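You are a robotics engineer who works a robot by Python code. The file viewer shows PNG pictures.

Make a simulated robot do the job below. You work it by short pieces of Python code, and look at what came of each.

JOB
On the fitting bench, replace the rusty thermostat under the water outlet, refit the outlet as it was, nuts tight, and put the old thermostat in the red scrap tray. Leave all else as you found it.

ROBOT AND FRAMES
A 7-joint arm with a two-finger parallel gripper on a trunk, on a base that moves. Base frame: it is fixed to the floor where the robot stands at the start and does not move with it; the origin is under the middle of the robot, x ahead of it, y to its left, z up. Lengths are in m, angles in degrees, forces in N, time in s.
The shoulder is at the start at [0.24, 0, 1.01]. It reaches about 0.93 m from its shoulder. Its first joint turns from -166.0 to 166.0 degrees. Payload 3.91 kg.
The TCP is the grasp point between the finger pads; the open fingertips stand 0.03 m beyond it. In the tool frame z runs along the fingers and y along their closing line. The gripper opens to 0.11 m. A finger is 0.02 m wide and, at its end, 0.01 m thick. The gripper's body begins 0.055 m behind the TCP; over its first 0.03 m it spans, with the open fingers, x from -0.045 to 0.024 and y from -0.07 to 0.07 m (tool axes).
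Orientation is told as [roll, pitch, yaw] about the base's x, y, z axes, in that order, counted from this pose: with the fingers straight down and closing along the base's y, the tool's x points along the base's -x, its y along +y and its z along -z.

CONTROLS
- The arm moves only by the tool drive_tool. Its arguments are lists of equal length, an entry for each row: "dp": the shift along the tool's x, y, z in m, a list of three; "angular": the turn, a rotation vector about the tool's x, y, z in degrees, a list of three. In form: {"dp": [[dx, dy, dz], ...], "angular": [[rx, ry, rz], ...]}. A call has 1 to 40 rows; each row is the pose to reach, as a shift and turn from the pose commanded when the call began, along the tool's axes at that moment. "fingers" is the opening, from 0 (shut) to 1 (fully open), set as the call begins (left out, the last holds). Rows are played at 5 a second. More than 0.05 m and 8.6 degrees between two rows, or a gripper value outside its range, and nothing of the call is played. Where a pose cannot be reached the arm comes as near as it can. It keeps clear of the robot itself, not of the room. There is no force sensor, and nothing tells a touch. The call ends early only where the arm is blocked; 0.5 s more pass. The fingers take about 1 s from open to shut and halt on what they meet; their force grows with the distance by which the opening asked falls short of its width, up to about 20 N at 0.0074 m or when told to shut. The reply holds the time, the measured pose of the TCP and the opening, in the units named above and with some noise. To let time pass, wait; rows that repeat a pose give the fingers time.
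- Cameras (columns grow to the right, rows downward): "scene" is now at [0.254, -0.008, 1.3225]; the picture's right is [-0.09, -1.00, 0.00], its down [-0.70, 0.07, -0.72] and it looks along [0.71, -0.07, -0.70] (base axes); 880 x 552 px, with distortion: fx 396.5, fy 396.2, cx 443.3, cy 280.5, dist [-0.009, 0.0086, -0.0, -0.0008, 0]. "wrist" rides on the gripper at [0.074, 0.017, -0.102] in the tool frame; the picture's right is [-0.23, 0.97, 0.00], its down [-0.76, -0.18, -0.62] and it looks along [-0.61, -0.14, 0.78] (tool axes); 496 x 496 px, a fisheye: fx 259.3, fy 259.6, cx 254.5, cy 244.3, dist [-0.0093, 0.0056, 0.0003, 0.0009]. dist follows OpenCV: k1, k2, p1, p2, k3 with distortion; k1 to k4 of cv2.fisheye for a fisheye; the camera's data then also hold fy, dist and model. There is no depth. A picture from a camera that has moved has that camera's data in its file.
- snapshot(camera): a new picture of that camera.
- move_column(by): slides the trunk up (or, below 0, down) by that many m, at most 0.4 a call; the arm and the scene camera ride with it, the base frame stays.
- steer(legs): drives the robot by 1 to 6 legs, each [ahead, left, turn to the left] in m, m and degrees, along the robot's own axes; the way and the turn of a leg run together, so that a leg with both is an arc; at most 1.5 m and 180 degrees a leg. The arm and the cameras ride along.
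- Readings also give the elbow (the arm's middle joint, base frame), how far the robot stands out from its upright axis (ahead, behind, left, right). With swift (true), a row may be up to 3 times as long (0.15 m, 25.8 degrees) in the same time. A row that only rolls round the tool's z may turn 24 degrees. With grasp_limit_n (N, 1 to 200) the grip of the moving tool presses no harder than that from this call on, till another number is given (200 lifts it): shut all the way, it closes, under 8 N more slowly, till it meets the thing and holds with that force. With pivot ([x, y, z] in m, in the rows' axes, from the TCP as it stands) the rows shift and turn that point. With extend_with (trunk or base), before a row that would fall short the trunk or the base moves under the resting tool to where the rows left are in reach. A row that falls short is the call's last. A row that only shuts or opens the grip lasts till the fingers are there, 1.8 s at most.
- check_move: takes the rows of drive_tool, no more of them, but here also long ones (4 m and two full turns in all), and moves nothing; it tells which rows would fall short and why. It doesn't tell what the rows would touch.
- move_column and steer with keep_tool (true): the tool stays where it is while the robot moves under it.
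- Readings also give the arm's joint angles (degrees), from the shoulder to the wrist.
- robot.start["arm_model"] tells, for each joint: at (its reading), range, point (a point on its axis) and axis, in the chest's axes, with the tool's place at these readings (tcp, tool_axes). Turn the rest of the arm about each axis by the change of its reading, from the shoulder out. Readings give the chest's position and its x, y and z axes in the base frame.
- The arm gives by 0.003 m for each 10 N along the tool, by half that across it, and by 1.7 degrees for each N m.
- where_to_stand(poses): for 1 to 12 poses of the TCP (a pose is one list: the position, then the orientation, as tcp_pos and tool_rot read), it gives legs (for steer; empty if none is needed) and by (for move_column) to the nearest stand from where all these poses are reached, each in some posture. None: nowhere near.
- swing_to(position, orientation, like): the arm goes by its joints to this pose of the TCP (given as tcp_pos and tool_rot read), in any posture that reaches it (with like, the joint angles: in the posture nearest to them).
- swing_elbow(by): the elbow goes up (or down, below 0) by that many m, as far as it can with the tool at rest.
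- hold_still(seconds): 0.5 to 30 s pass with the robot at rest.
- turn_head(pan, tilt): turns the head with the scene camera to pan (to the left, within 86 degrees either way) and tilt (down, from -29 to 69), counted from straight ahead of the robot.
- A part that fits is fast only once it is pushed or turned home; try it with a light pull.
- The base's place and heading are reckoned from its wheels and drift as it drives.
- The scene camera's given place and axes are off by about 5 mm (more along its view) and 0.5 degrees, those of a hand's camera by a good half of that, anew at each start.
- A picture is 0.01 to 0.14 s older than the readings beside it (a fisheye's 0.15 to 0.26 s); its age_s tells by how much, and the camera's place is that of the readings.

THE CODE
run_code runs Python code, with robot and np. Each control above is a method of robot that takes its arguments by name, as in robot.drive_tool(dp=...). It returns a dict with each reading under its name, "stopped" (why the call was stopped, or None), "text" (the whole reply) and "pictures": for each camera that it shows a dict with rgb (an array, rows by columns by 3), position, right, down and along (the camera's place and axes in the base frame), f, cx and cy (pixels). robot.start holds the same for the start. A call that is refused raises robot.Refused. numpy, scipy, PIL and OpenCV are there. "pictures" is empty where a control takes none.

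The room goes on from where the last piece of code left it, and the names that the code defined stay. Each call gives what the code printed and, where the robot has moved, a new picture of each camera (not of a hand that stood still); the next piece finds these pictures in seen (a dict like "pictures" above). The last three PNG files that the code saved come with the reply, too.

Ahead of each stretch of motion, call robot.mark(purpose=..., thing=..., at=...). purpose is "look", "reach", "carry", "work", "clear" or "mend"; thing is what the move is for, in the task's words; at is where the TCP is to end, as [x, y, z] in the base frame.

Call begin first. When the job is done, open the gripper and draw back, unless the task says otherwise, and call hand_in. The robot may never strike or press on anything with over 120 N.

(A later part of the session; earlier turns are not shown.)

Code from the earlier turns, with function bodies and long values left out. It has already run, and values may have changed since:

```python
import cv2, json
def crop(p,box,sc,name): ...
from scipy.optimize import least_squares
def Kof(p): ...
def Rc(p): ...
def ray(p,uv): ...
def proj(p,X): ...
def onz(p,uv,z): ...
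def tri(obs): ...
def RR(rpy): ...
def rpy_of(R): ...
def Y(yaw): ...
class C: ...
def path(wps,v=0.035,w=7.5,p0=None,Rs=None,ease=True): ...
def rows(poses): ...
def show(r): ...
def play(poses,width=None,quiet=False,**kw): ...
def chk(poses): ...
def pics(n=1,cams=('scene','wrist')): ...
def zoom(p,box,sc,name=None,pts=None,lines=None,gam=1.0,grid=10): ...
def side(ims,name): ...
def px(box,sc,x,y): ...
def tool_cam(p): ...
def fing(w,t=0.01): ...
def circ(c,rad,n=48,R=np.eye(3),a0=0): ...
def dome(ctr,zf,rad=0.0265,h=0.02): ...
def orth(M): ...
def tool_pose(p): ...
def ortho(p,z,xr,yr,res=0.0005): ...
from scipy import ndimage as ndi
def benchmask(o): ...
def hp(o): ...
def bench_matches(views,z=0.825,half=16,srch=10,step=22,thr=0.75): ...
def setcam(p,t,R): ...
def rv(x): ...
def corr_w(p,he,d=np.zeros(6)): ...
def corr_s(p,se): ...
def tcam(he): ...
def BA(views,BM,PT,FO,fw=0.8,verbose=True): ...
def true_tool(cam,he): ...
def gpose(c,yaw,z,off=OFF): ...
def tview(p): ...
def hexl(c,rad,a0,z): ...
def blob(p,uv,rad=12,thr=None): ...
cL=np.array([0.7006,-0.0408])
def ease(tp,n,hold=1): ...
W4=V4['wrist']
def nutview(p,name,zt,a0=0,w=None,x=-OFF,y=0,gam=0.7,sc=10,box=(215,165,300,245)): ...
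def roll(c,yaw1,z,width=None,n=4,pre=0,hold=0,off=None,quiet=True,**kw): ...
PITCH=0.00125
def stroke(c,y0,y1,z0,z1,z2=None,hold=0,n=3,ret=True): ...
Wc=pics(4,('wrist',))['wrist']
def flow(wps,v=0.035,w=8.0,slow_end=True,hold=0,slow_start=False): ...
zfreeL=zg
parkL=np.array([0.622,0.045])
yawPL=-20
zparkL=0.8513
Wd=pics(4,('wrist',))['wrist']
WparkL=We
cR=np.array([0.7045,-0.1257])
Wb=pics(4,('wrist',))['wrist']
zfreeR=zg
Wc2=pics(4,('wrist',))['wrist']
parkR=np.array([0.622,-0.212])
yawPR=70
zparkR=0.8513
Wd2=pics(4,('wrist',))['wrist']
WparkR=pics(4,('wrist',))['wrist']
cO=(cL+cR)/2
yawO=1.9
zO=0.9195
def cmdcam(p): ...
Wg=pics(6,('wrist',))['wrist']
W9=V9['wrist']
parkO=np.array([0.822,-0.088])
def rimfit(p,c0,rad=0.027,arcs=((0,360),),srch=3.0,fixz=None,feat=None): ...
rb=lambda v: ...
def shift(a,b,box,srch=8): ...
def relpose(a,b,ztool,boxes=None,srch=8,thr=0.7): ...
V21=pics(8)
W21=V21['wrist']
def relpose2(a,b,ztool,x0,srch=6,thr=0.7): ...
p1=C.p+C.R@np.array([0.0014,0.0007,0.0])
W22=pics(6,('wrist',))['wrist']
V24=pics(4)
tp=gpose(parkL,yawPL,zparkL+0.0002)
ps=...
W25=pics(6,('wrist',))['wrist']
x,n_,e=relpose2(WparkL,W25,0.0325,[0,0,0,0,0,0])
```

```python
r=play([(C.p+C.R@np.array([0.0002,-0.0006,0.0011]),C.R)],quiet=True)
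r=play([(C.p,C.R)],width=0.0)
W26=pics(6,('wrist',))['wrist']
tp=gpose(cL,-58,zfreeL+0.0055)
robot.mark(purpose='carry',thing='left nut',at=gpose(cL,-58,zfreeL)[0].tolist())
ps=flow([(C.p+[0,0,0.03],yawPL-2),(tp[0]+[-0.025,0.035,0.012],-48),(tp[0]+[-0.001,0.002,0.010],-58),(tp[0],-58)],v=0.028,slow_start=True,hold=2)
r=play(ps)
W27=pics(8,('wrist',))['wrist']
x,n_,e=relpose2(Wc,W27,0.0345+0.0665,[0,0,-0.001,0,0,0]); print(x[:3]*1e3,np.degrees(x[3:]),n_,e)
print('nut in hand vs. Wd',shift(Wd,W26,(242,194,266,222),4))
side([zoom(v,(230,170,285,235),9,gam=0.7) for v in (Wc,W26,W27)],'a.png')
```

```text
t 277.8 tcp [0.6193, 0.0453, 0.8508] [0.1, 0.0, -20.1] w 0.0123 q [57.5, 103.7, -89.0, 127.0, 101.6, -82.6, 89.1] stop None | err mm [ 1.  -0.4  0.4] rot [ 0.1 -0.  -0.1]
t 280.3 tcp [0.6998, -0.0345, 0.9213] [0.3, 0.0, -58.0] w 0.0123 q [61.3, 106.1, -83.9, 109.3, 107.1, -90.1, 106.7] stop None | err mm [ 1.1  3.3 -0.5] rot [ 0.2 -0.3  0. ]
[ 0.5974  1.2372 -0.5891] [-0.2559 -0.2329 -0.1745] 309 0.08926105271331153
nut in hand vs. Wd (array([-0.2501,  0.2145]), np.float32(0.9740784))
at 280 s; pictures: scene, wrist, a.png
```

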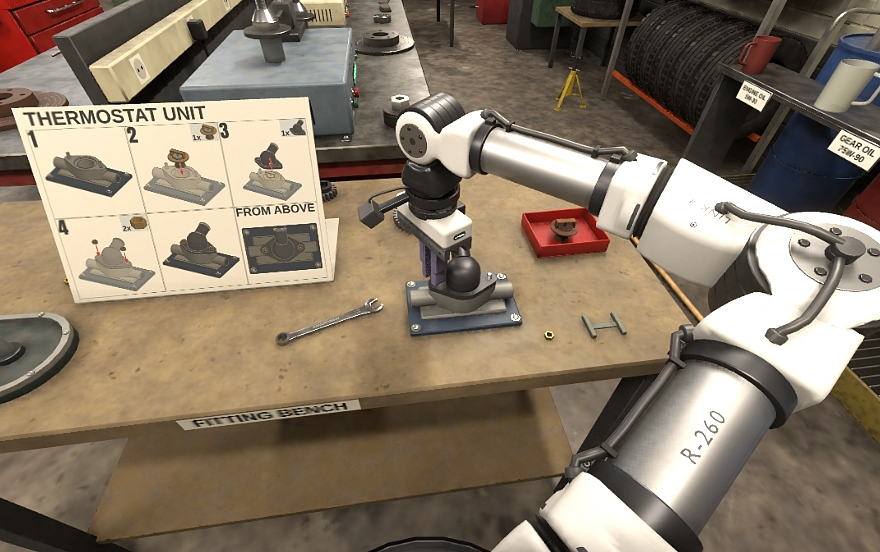

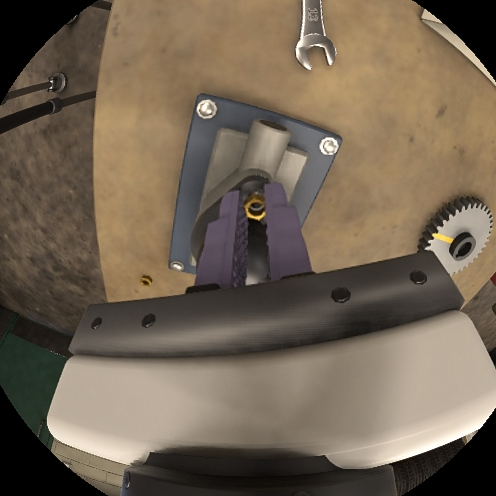

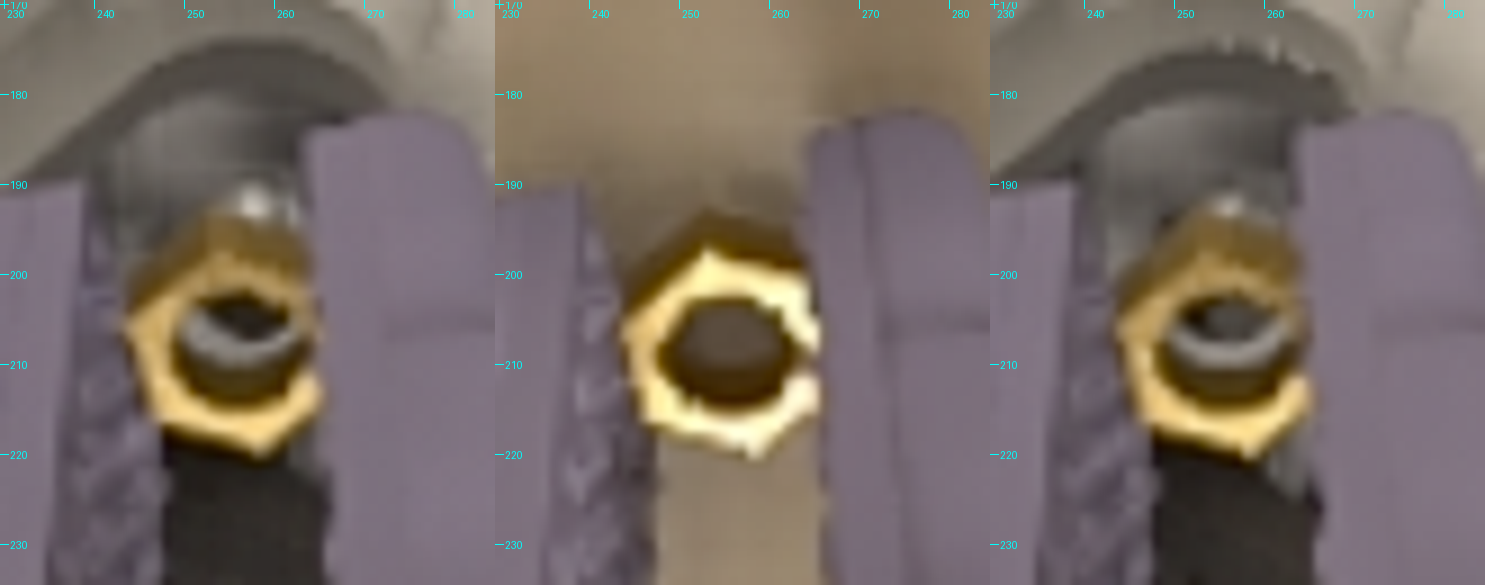

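```python
dxy=C.R@np.array([-0.0004,0,0])
ps=[(gpose(cL,-58,zfreeL+dz)[0]+dxy,Y(-58)) for dz in(0.004,0.002,0.0,-0.001,-0.001)]
r=play(ps)
W28=pics(6,('wrist',))['wrist']
x,n_,e=relpose2(Wc,W28,0.101,[0,0,0.004,0,0,0]); print(x[:3]*1e3,np.degrees(x[3:]),n_,e)
ims=[W28]
if x[2]>0.003:
    robot.mark(purpose='work',thing='left nut',at=gpose(cL,-58,zfreeL-0.0013)[0].tolist())
    zg=zfreeL; NT={'L':0,'R':0}
    for i in range(6):
        r1=roll(cL,-118,zg-PITCH/6-0.001,width=None if i==0 else 0.004,pre=0 if i==0 else 1,n=4 if i==0 else 3); zg-=PITCH/6; NT['L']+=1
        r2=roll(cL,-58,zg,width=0.020,pre=1,n=3)
        print(NT['L'],r1['clock'],r1['grip_width'],r1['tcp_pos'],r1['tool_rot'],r2['tcp_pos'],r1['stopped'],r2['stopped'])
        if i in(1,5): ims.append(pics(4,('wrist',))['wrist'])
        if not 0.0115<r1['grip_width']<0.0135: break
side([zoom(v,(235,185,280,230),10,gam=0.7) for v in ims],'a.png')
```

```text
t 281.4 tcp [0.7009, -0.0376, 0.9136] [0.1, -0.1, -57.8] w 0.0123 q [61.4, 105.6, -84.4, 109.4, 106.4, -89.8, 106.6] stop None | err mm [ 1.9  0.6 -1.7] rot [-0.  -0.1  0.2]
[-0.9565  0.8988  4.6891] [-0.3204 -0.2986 -0.1715] 305 0.0987532413208072
1 282.8 0.0123 [0.7013, -0.0388, 0.9134] [-0.2, -0.3, -118.2] [0.6989, -0.0361, 0.9123] None None
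2 286.2 0.0124 [0.7015, -0.0363, 0.9134] [0.0, 0.2, -118.3] [0.6991, -0.0382, 0.9141] None None
3 289.5 0.0124 [0.701, -0.037, 0.9135] [-0.3, -0.3, -118.1] [0.6992, -0.037, 0.9144] None None
4 293.1 0.0124 [0.7021, -0.0377, 0.9153] [-0.2, 0.1, -117.9] [0.6995, -0.0365, 0.9143] None None
5 296.3 0.0124 [0.7014, -0.0368, 0.9138] [0.0, 0.2, -118.2] [0.699, -0.0388, 0.9145] None None
6 299.8 0.0125 [0.7033, -0.0384, 0.9141] [0.0, 0.0, -118.0] [0.6993, -0.0369, 0.9134] None None
at 301 s; pictures: scene, wrist, a.png
```

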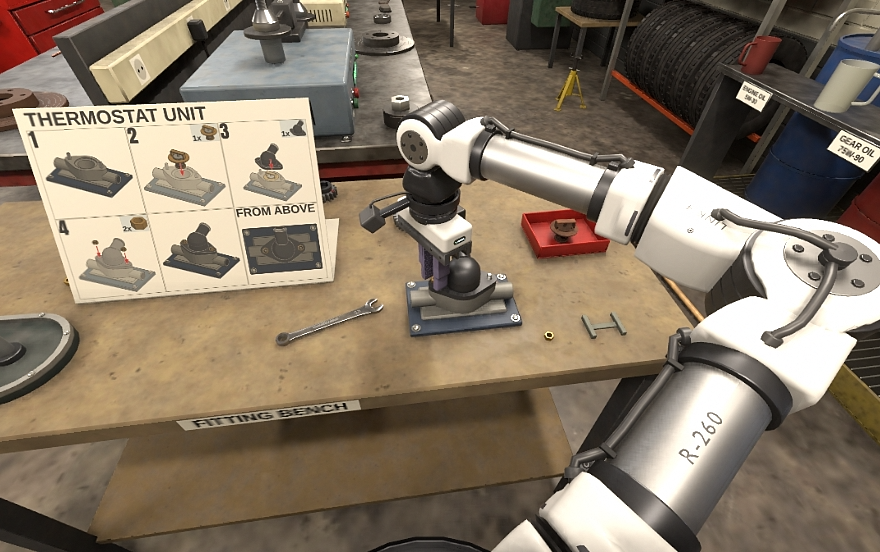

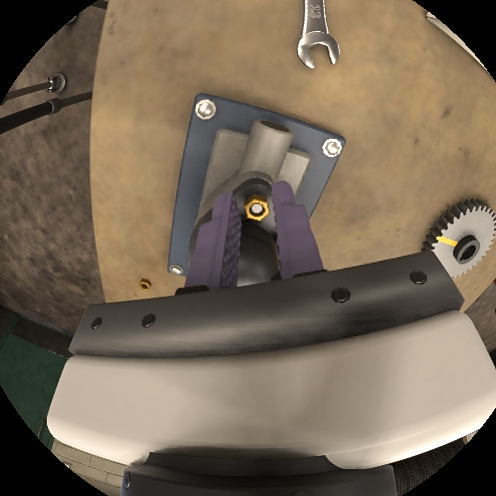

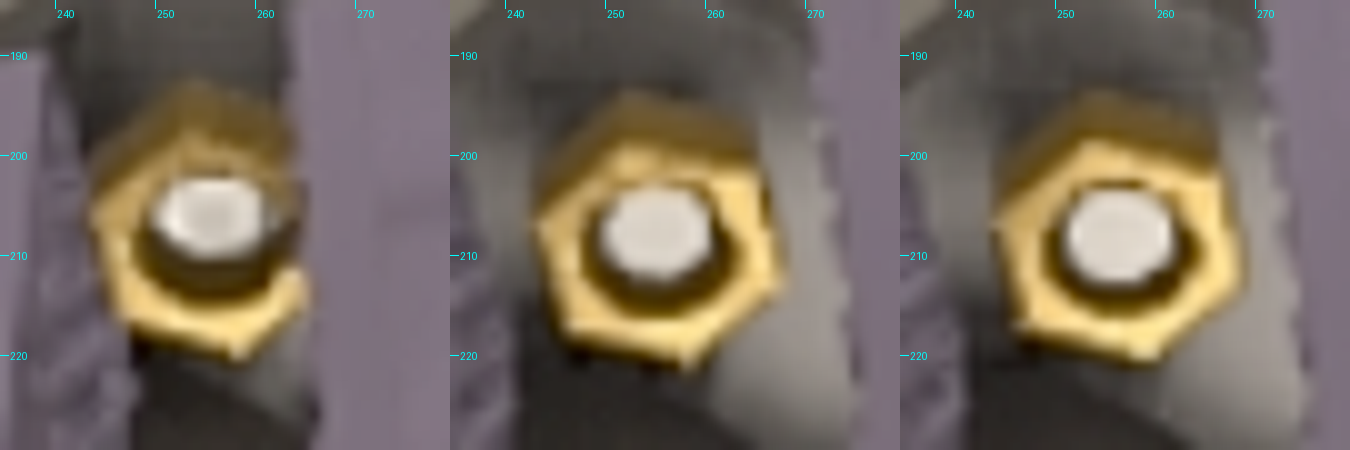

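```python
robot.mark(purpose='work',thing='left nut',at=gpose(cL,-58,0.9112)[0].tolist())
ims=[]
for i in range(16):
    dz=PITCH/6+0.00003
    r1=roll(cL,-118,zg-dz,width=0.004,pre=1,n=3); zg-=dz; NT['L']+=1
    if not 0.0115<r1['grip_width']<0.0130 or r1['stopped']: show(r1); break
    r2=roll(cL,-58,zg,width=0.020,pre=1,n=3)
    print(NT['L'],r1['clock'],r1['grip_width'],r1['tcp_pos'],r1['tool_rot'],r2['tcp_pos'],r1['stopped'],r2['stopped'])
    if i in(5,10,15): ims.append(pics(4,('wrist',))['wrist'])
print(zg)
side([zoom(v,(235,185,280,230),10,gam=0.7) for v in ims],'a.png')
```

```text
7 302.8 0.0124 [0.7026, -0.0374, 0.9136] [-0.1, 0.1, -118.0] [0.698, -0.0367, 0.9138] None None
8 306.2 0.0125 [0.7017, -0.0369, 0.9138] [-0.1, 0.1, -118.1] [0.7003, -0.0379, 0.9128] None None
9 309.4 0.0127 [0.7023, -0.037, 0.913] [-0.2, 0.1, -117.9] [0.6985, -0.0376, 0.9124] None None
10 312.7 0.0124 [0.7027, -0.0366, 0.9129] [0.1, 0.2, -117.9] [0.6979, -0.0381, 0.9121] None None
11 315.8 0.0124 [0.7028, -0.0362, 0.9128] [-0.1, 0.3, -117.9] [0.698, -0.0376, 0.9137] None None
12 319.1 0.0127 [0.701, -0.0378, 0.9114] [0.2, 0.2, -118.1] [0.6987, -0.037, 0.9125] None None
13 322.5 0.0124 [0.7023, -0.0364, 0.9129] [-0.1, 0.3, -117.8] [0.6989, -0.0375, 0.9125] None None
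14 325.8 0.0126 [0.7025, -0.0368, 0.9114] [-0.4, 0.2, -118.0] [0.697, -0.038, 0.9129] None None
15 329.2 0.0122 [0.7017, -0.0377, 0.9124] [0.1, -0.1, -118.1] [0.6972, -0.0378, 0.9122] None None
16 332.5 0.0124 [0.7018, -0.0371, 0.9122] [0.1, -0.1, -118.1] [0.6986, -0.0388, 0.9119] None None
17 335.9 0.0124 [0.7028, -0.0364, 0.913] [-0.1, -0.1, -117.8] [0.698, -0.0382, 0.9125] None None
18 339.4 0.0126 [0.7028, -0.037, 0.9119] [-0.2, 0.1, -118.1] [0.7006, -0.0378, 0.9121] None None
19 342.7 0.0124 [0.7017, -0.0368, 0.9101] [-0.3, -0.1, -118.0] [0.6984, -0.0382, 0.9122] None None
20 345.8 0.0125 [0.7028, -0.0388, 0.9111] [-0.1, 0.2, -118.0] [0.6998, -0.0371, 0.9113] None None
21 349.1 0.0123 [0.7022, -0.0376, 0.9095] [-0.3, 0.1, -118.1] [0.6989, -0.0379, 0.9104] None None
22 352.2 0.0126 [0.7011, -0.0371, 0.9105] [0.1, -0.2, -118.3] [0.6986, -0.0374, 0.9097] None None
0.9111866666666674
at 354 s; pictures: scene, wrist, a.png
```

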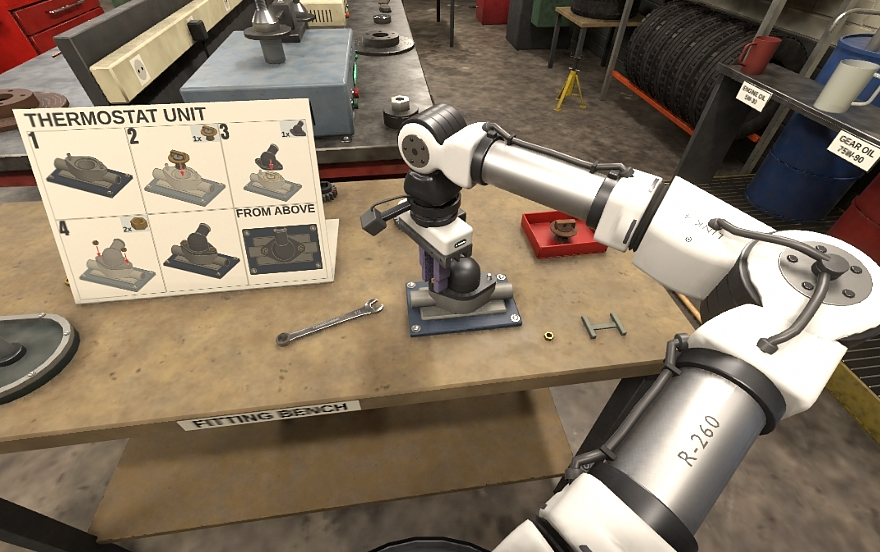

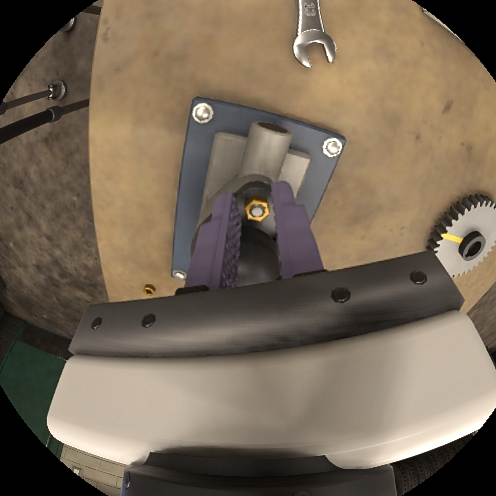

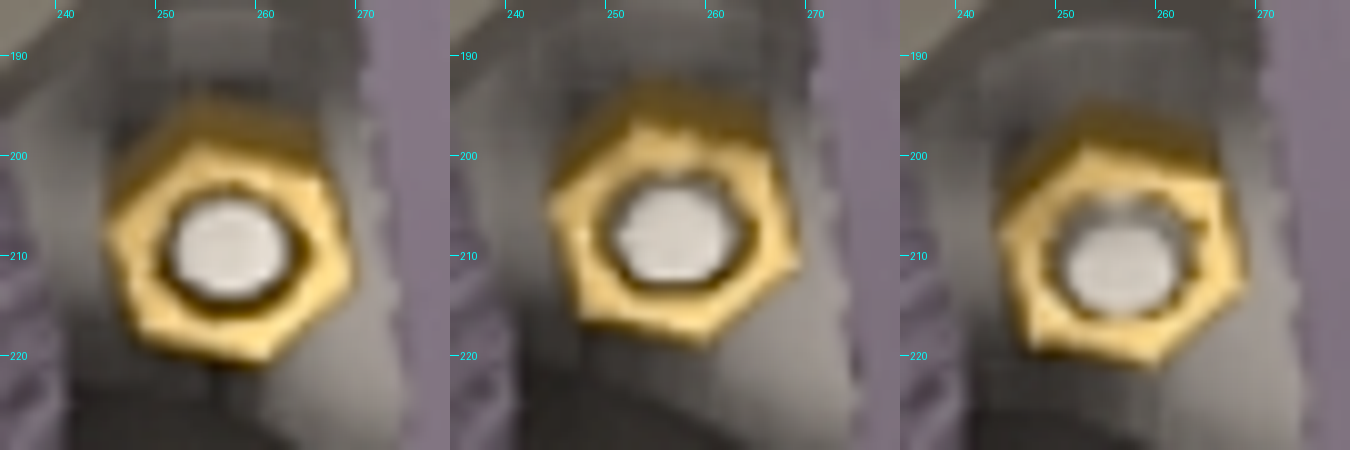

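```python
robot.mark(purpose='work',thing='left nut',at=gpose(cL,-118,0.9103)[0].tolist())
def snug(c,ya,key,nmax=6,zmin=0.9103):
    global zg
    ims=[]
    for i in range(nmax):
        z1=max(zmin,zg-0.0004)
        r1=roll(c,ya-30,(zg+z1)/2,width=0.0,pre=1,n=2); print(key,NT[key],'half',r1['grip_width'],r1['tool_rot'],r1['tcp_pos'],r1['stopped'])
        ims.append(pics(3,('wrist',))['wrist'])
        if r1['grip_width']>0.0129 or r1['stopped']: break
        r1=roll(c,ya-60,z1,n=2); zg=z1; NT[key]+=1; print(key,NT[key],'full',r1['grip_width'],r1['tool_rot'],r1['tcp_pos'],r1['stopped'])
        ims.append(pics(3,('wrist',))['wrist'])
        if r1['grip_width']>0.0129 or r1['stopped']: break
        r2=roll(c,ya,zg,width=0.020,pre=1,n=3)
    return ims
ims=snug(cL,-58,'L',nmax=5)
side([zoom(v,(235,185,280,230),10,gam=0.7) for v in ims[-3:]],'a.png')
```

```text
L 22 half 0.0122 [0.3, 0.3, -88.0] [0.7009, -0.0377, 0.9111] None
L 23 full 0.0122 [-0.1, -0.2, -117.9] [0.7009, -0.0385, 0.9091] None
L 23 half 0.0123 [0.1, 0.0, -88.4] [0.7016, -0.036, 0.9104] None
L 24 full 0.0123 [0.1, 0.3, -118.0] [0.7017, -0.0371, 0.9107] None
L 24 half 0.014 [0.1, 0.0, -87.9] [0.7006, -0.0366, 0.9107] None
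at 363 s; pictures: scene, wrist, a.png
```

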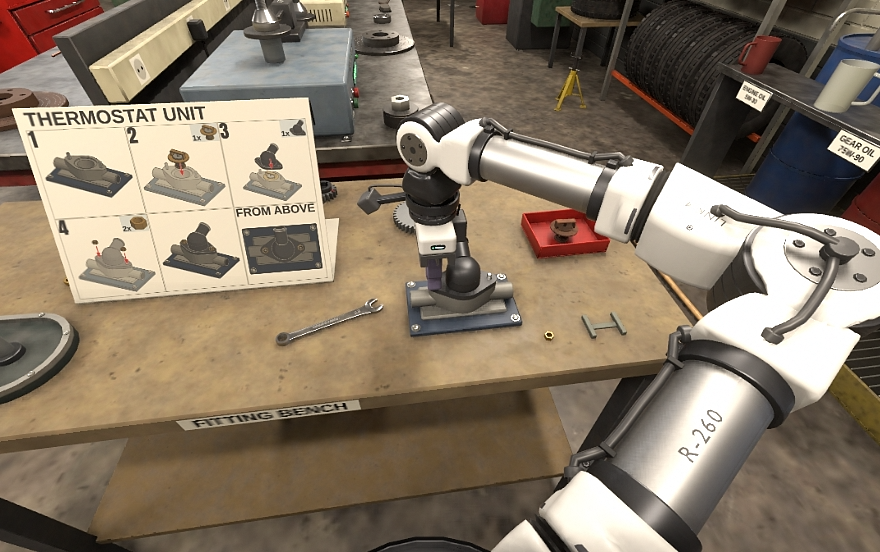

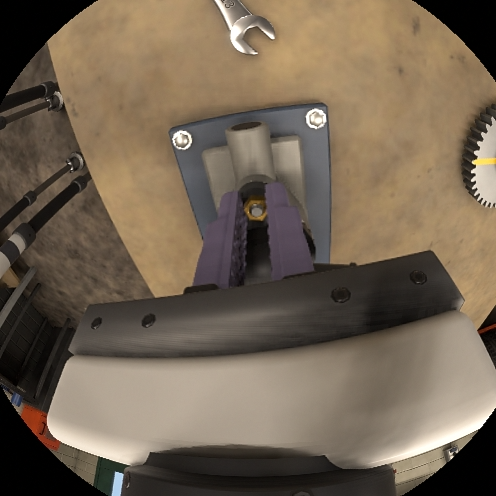

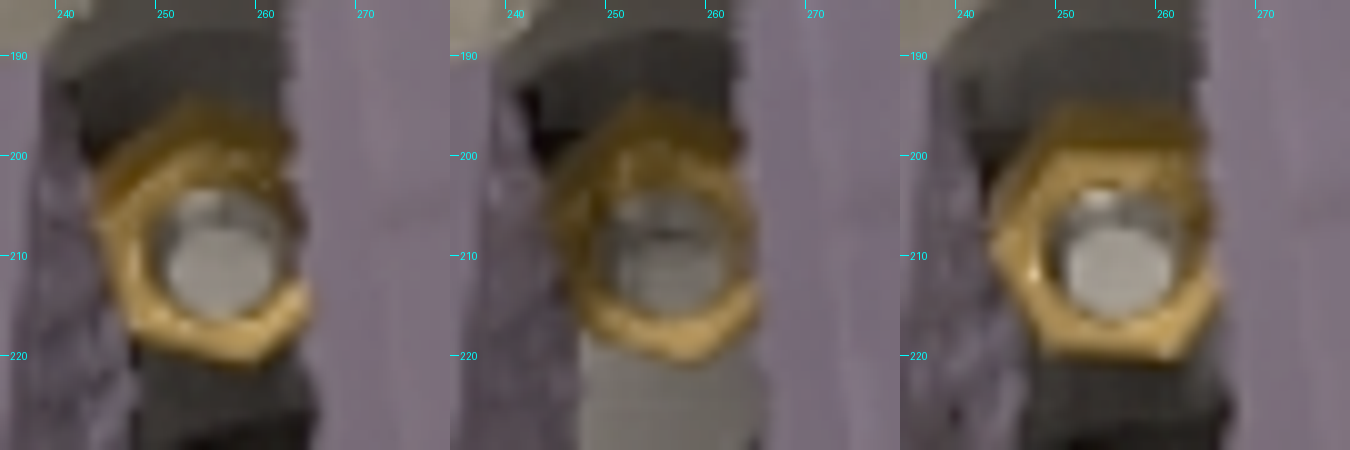

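```python
robot.mark(purpose='clear',thing='left nut',at=(C.p+[0,0,0.04]).tolist())
r=play([(C.p,C.R)],width=0.022)
WL=pics(12,('wrist',))['wrist']
def hexfit(p,zt,c0=(-0.0035,0),a0=0):
    tc=tview(p); im=p['rgb'].astype(np.float32); g=cv2.GaussianBlur(im[...,0]-0.5*im[...,2],(0,0),0.6)
    best=None
    def score(x):
        a=np.radians(x[2]+60*np.arange(7)); V=np.c_[np.cos(a),np.sin(a)]; t=np.linspace(0.08,0.92,12)[:,None]; sc=0
        for k in range(6):
            e=(V[k]*(1-t)+V[k+1]*t)*x[3]*1e-3+x[:2]*1e-3; n=V[k]+V[k+1]; n/=np.linalg.norm(n)
            f=lambda q:ndi.map_coordinates(g,proj(tc,np.c_[q,np.full(len(q),zt)])[:,::-1].T,order=3,mode='nearest',prefilter=False)
            sc+=np.sqrt(np.maximum(f(e-n*0.0005)-f(e+n*0.0005),0)+1).sum()
        return -sc
    from scipy.optimize import minimize
    for a in range(0,60,10):
        x0=np.array([c0[0]*1e3,c0[1]*1e3,a,7.6])
        o=minimize(score,x0,method='Nelder-Mead',options=dict(initial_simplex=np.vstack([x0,x0+np.diag([0.6,0.6,5,0.2])]),xatol=0.02,fatol=0.01))
        if best is None or o.fun<best.fun: best=o
    x=best.x; v=p['R']@np.array([np.cos(np.radians(x[2])),np.sin(np.radians(x[2])),0])
    return x,(np.degrees(np.arctan2(v[1],v[0]))+30)%60-30
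for nm,v,zt in(('start',W4,0.0265),('now',WL,0.027)): print(nm,hexfit(v,zt))
side([zoom(v,(230,170,285,235),12,gam=0.7) for v in (W4,WL)],'a.png')
```

```text
t 363.6 tcp [0.7001, -0.0378, 0.9103] [0.1, 0.0, -87.9] w 0.0218 q [61.3, 105.9, -85.3, 109.6, 106.4, -88.8, 136.7] stop None | err mm [-0.4 -0.5 -0. ] rot [ 0.  -0.1  0.1]
start (array([-3.0716, -0.2951, -1.2301,  7.4409]), np.float64(3.2300854618814157))
now (array([-2.5356,  0.0721, 42.144 ,  7.4989]), np.float64(-10.14404470982393))
at 364 s; pictures: scene, wrist, a.png
```

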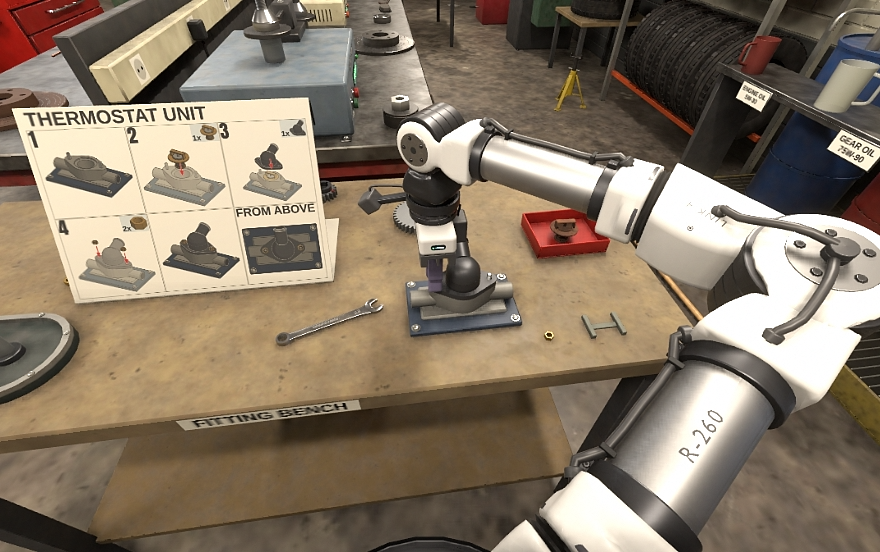

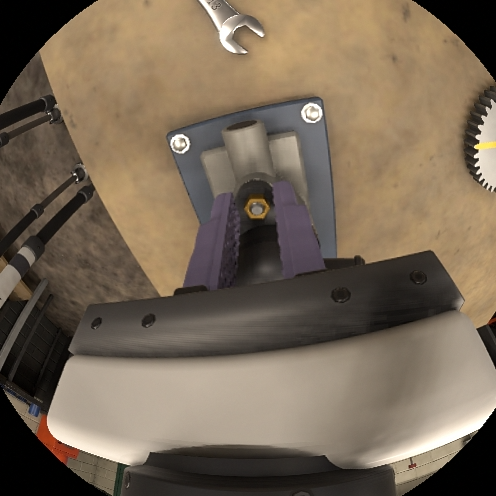

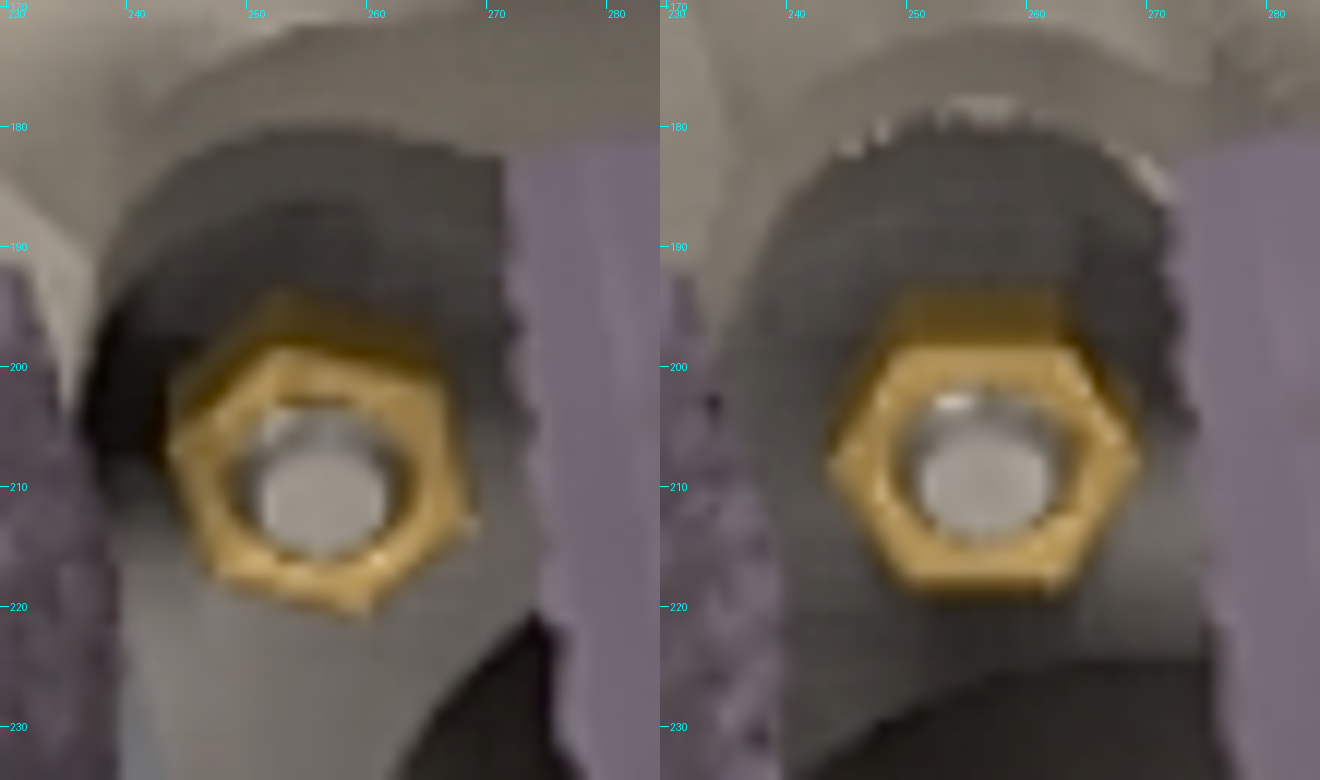

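```python
r=play(flow([(C.p+[-0.001,0.002,0.03],-88)],v=0.02,slow_start=True,slow_end=False),quiet=True)
tp=gpose(parkR,yawPR,zparkR-0.0002)
robot.mark(purpose='reach',thing='right nut',at=tp[0].tolist())
ps=flow([((0.675,-0.04,0.962),-66),((0.63,-0.12,0.955),0),((tp[0][0],tp[0][1]+0.012,0.905),58),(tp[0]+[0,0,0.018],yawPR),(tp[0],yawPR)],v=0.032,w=8.4,hold=2)
print(len(ps)); r=play(ps)
W30=pics(6,('wrist',))['wrist']
x,n_,e=relpose2(WparkR,W30,0.0325,[0,0,0,0,0,0]); print(x[:3]*1e3,np.degrees(x[3:]),n_,e)
side([zoom(v,(230,170,285,235),12,gam=0.7) for v in (WparkR,W30)],'a.png')
```

```text
24
t 369.4 tcp [0.6207, -0.2144, 0.8496] [0.0, -0.1, 69.7] w 0.0218 q [87.6, 90.3, -83.1, 116.4, 93.4, -96.0, -40.7] stop None | err mm [-0.1  0.9 -1.5] rot [ 0.1 -0.  -0.3]
[0.3437 0.806  0.2487] [-0.0237  0.1598  0.2993] 339 0.22558817801103714
at 369 s; pictures: scene, wrist, a.png
```

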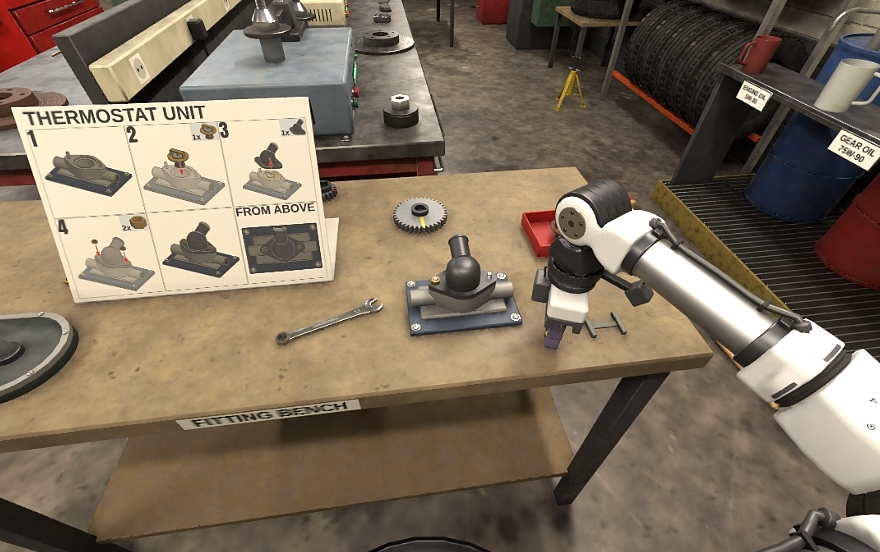

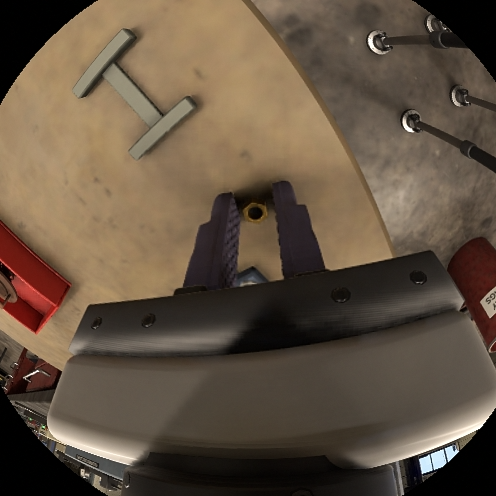

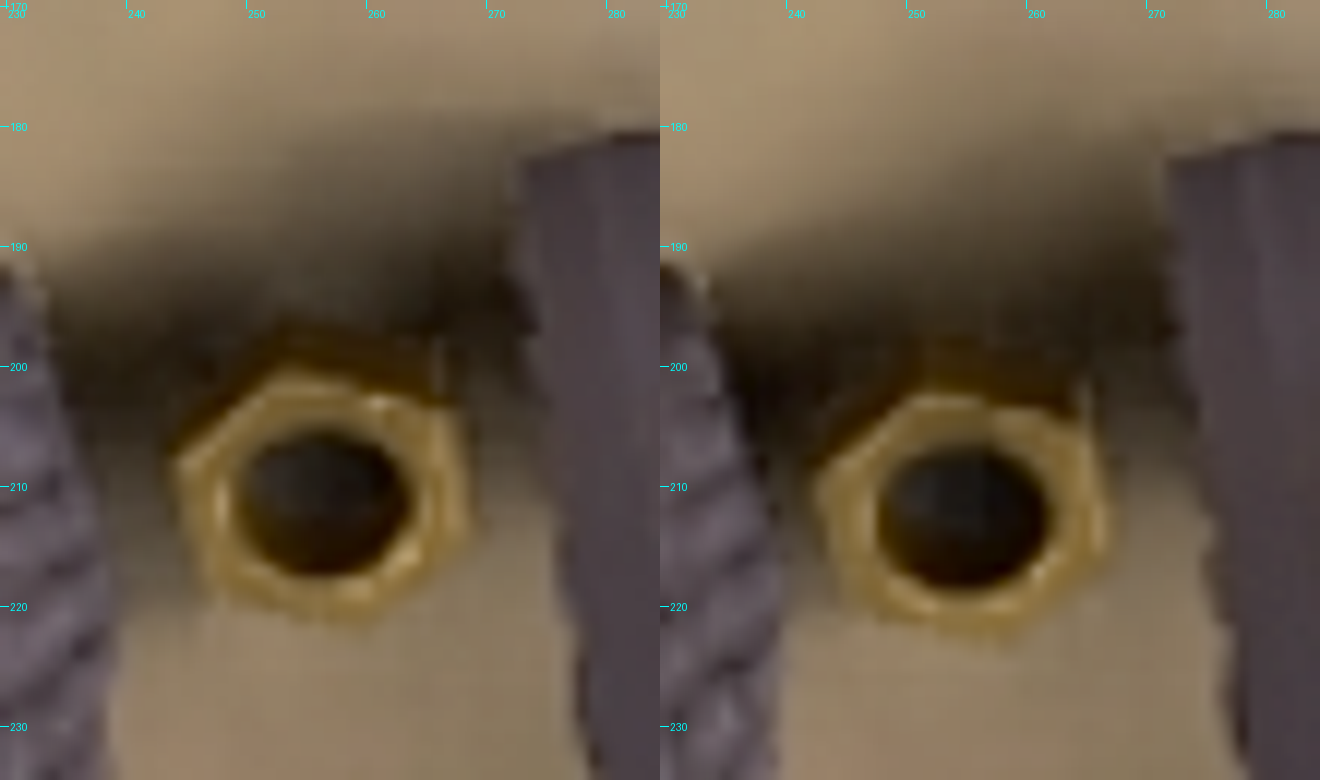

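```python
r=play([(C.p,C.R)],width=0.0)
W31=pics(8,('wrist',))['wrist']
tp=gpose(cR,123,zfreeR+0.0055)
robot.mark(purpose='carry',thing='right nut',at=gpose(cR,123,zfreeR)[0].tolist())
ps=flow([(C.p+[0,0,0.03],yawPR+3),(tp[0]+[-0.022,-0.035,0.012],110),(tp[0]+[-0.001,-0.002,0.010],123),(tp[0],123)],v=0.028,slow_start=True,hold=2)
r=play(ps)
W32=pics(8,('wrist',))['wrist']
x,n_,e=relpose2(Wb,W32,0.0345+0.0655,[0,0,-0.002,0,0,0]); print(x[:3]*1e3,np.degrees(x[3:]),n_,e)
print('nut in hand vs. before',shift(Wd2,W31,(242,196,266,224),4),shift(Wc2,W32,(242,198,266,224),4))
side([zoom(v,(230,170,285,235),9,gam=0.6) for v in (Wb,Wc2,W32)],'a.png')
```

```text
t 370.2 tcp [0.6206, -0.2143, 0.8497] [0.0, 0.0, 70.1] w 0.0124 q [87.6, 90.3, -83.1, 116.5, 93.4, -96.0, -41.0] stop None | err mm [-0.2  1.  -1.4] rot [0.  0.  0.1]
t 373.2 tcp [0.7079, -0.1283, 0.922] [0.0, -0.1, 122.9] w 0.0124 q [68.0, 97.8, -78.6, 104.0, 100.5, -99.1, -85.3] stop None | err mm [1.5 0.3 0.2] rot [ 0.1  0.1 -0.1]
[-0.9195  0.2917 -2.0616] [0.3884 0.3377 0.36  ] 349 0.06556920540228361
nut in hand vs. before (array([0.0763, 1.8703]), np.float32(0.8484055)) (array([0.2339, 1.8046]), np.float32(0.95105124))
at 373 s; pictures: scene, wrist, a.png
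```

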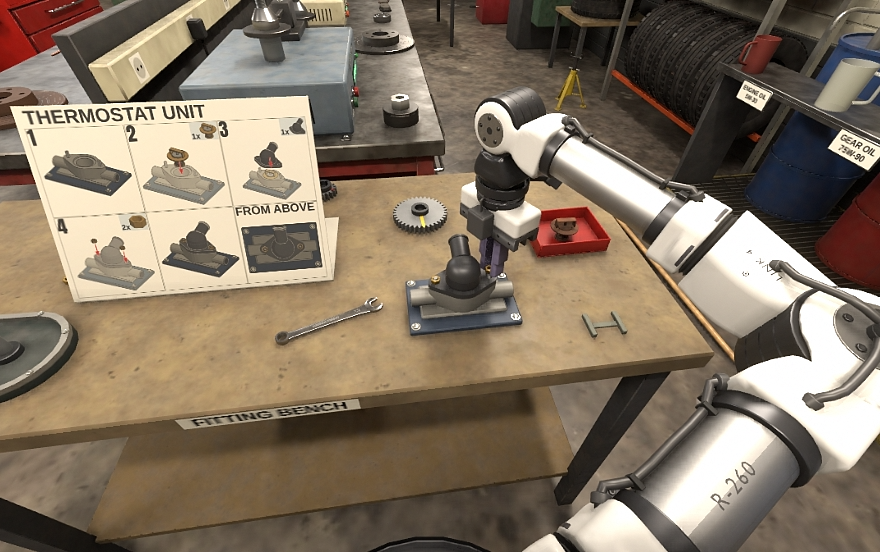

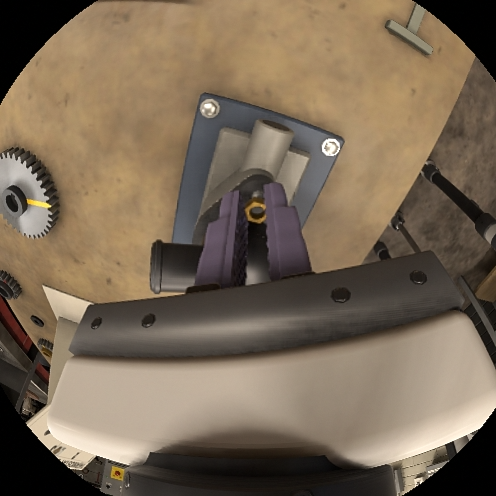

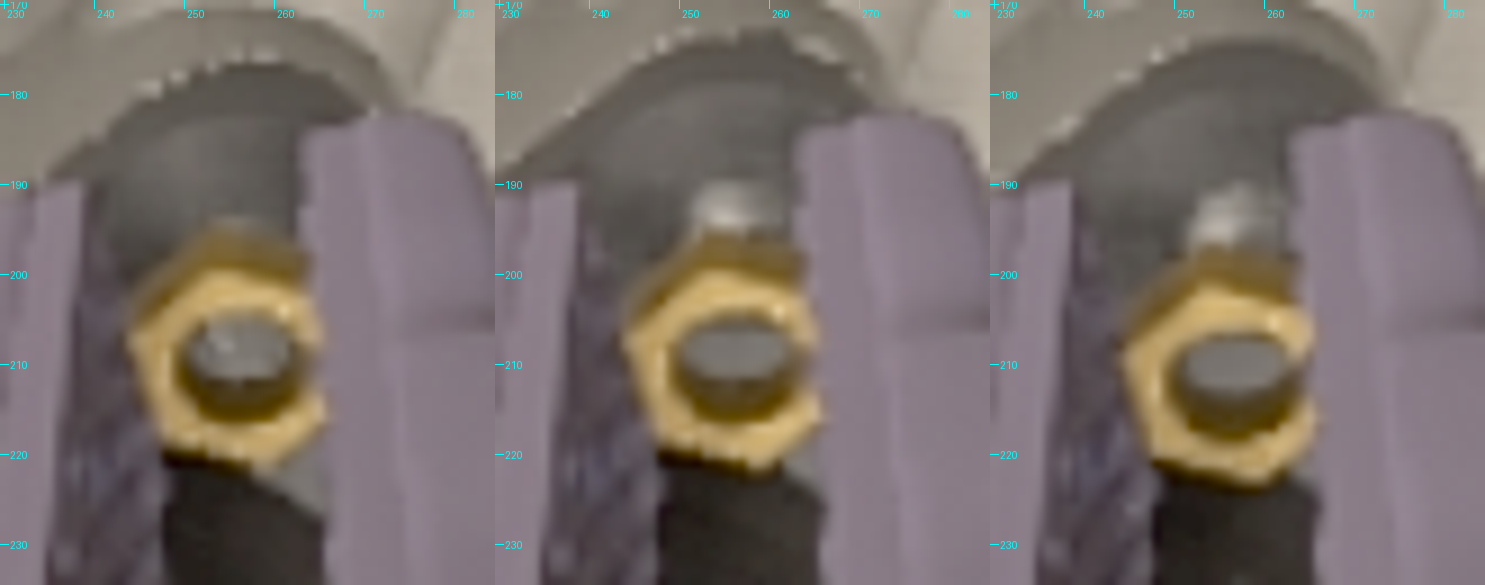

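```python
dxy=C.R@np.array([0.0010,0,0])
ps=[(gpose(cR,123,zfreeR+dz)[0]+dxy,Y(123)) for dz in(0.004,0.0025,0.002,0.002)]
r=play(ps)
W33=pics(6,('wrist',))['wrist']
x,n_,e=relpose2(Wb,W33,0.100,[0,0,0.001,0,0,0]); print(x[:3]*1e3,np.degrees(x[3:]),n_,e)
nn=np.array([-0.0045,0,0.034]); off=x[:3]+rv(x[3:])@nn-nn+np.array([-0.00055,0,-0.00085]); print('nut offset mm',off*1e3)
side([zoom(v,(230,170,285,235),12,gam=0.6) for v in (Wb,W33)],'a.png')
```

```text
t 374.1 tcp [0.707, -0.1303, 0.9172] [0.1, -0.1, 122.8] w 0.0124 q [68.2, 97.5, -78.9, 104.0, 100.2, -98.9, -85.5] stop None | err mm [ 0.  -0.8 -1.1] rot [ 0.   0.1 -0.2]
[0.5873 0.2199 0.6307] [-0.0644  0.006   0.3433] 346 0.07014414684873316
nut offset mm [ 0.0408  0.2311 -0.2188]
at 374 s; pictures: scene, wrist, a.png
```

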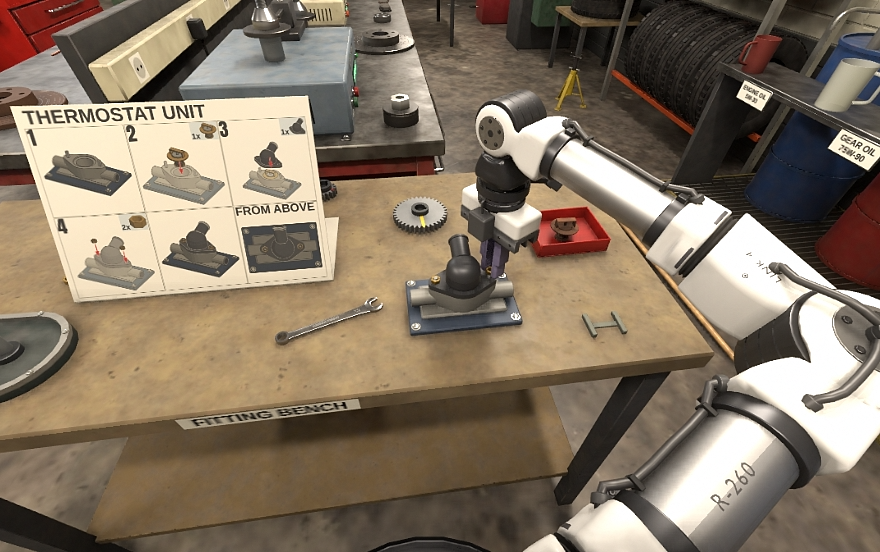

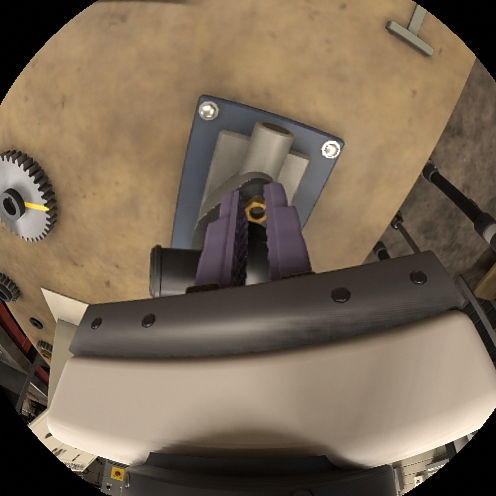

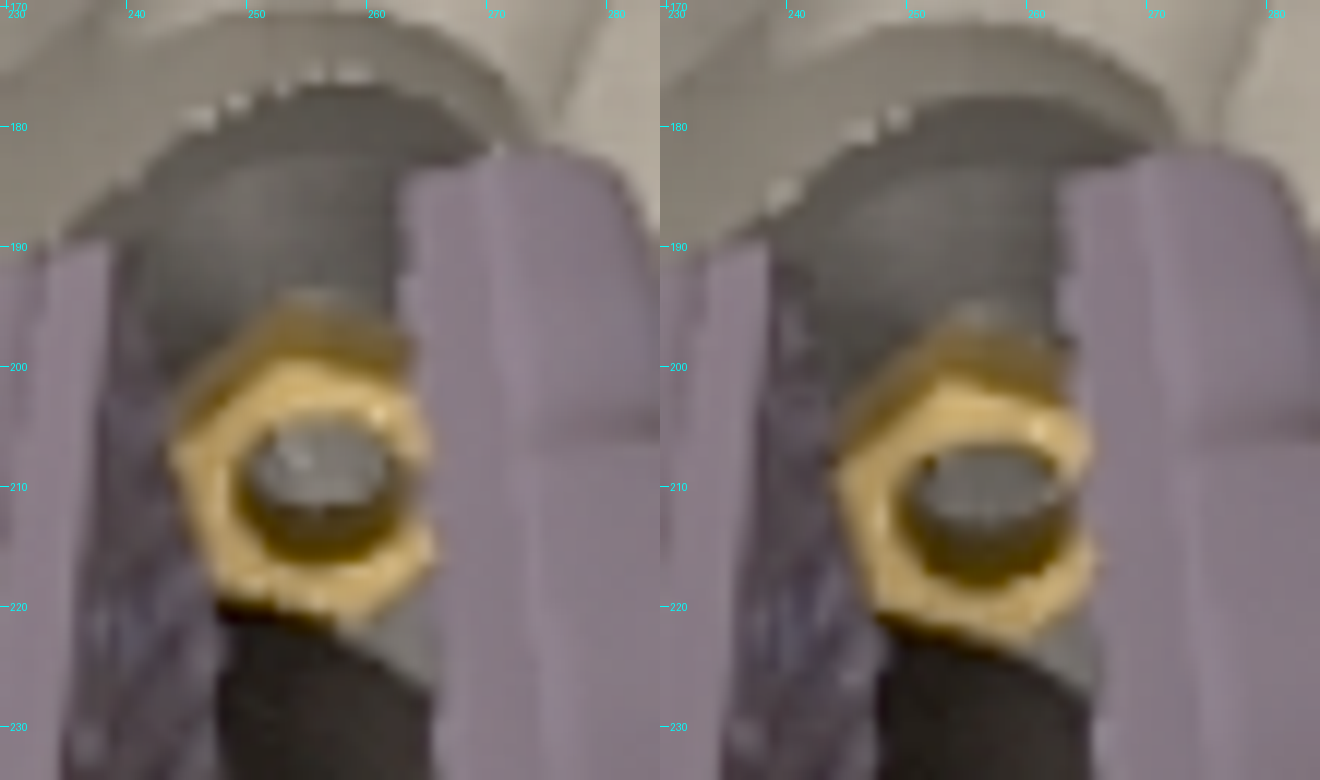

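```python
ps=[(gpose(cR,123,zfreeR+dz)[0]+dxy,Y(123)) for dz in(0.0005,-0.001,-0.002,-0.002)]
r=play(ps)
W34=pics(6,('wrist',))['wrist']
x,n_,e=relpose2(Wb,W34,0.100,[0,0,0.003,0,0,0]); print(x[:3]*1e3,np.degrees(x[3:]),n_,e)
ims=[W34]
if x[2]>0.0024:
    robot.mark(purpose='work',thing='right nut',at=gpose(cR,123,zfreeR-0.0015)[0].tolist())
    zg=zfreeR-0.0003
    for i in range(6):
        r1=roll(cR,63,zg-PITCH/6-(0.0017 if i==0 else 0.001),width=None if i==0 else 0.004,pre=0 if i==0 else 1,n=4 if i==0 else 3,off=0.0045 if i==0 else None); zg-=PITCH/6; NT['R']+=1
        r2=roll(cR,123,zg,width=0.020,pre=1,n=3)
        print(NT['R'],r1['clock'],r1['grip_width'],r1['tcp_pos'],r1['tool_rot'],r2['tcp_pos'],r1['stopped'],r2['stopped'])
        if i in(1,5): ims.append(pics(4,('wrist',))['wrist'])
        if not 0.0115<r1['grip_width']<0.0135: break
side([zoom(v,(235,185,280,230),10,gam=0.7) for v in ims],'a.png')
```

```text
t 375.0 tcp [0.707, -0.1294, 0.9146] [0.2, -0.2, 123.0] w 0.0124 q [68.2, 97.2, -79.2, 104.3, 99.9, -98.8, -85.3] stop None | err mm [0.  0.1 0.3] rot [0.1 0.3 0. ]
[-0.2469  0.4747  4.618 ] [-0.1442 -0.0761  0.3165] 347 0.08840096577158363
1 376.3 0.0124 [0.7022, -0.1286, 0.9137] [-0.2, 0.0, 63.1] [0.7057, -0.1279, 0.9151] None None
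2 379.6 0.0124 [0.702, -0.1277, 0.9149] [-0.1, 0.1, 63.0] [0.7062, -0.1276, 0.9142] None None
3 383.0 0.0124 [0.7031, -0.1285, 0.9153] [0.0, 0.1, 62.7] [0.7076, -0.1279, 0.9147] None None
4 386.3 0.0123 [0.7023, -0.1284, 0.9142] [0.2, 0.2, 63.1] [0.7072, -0.1297, 0.9145] None None
5 390.1 0.0124 [0.7019, -0.1291, 0.915] [-0.1, 0.2, 62.9] [0.706, -0.1289, 0.9131] None None
6 393.3 0.0125 [0.7016, -0.1291, 0.9133] [0.1, -0.1, 62.6] [0.7047, -0.1285, 0.9153] None None
at 395 s; pictures: scene, wrist, a.png
```

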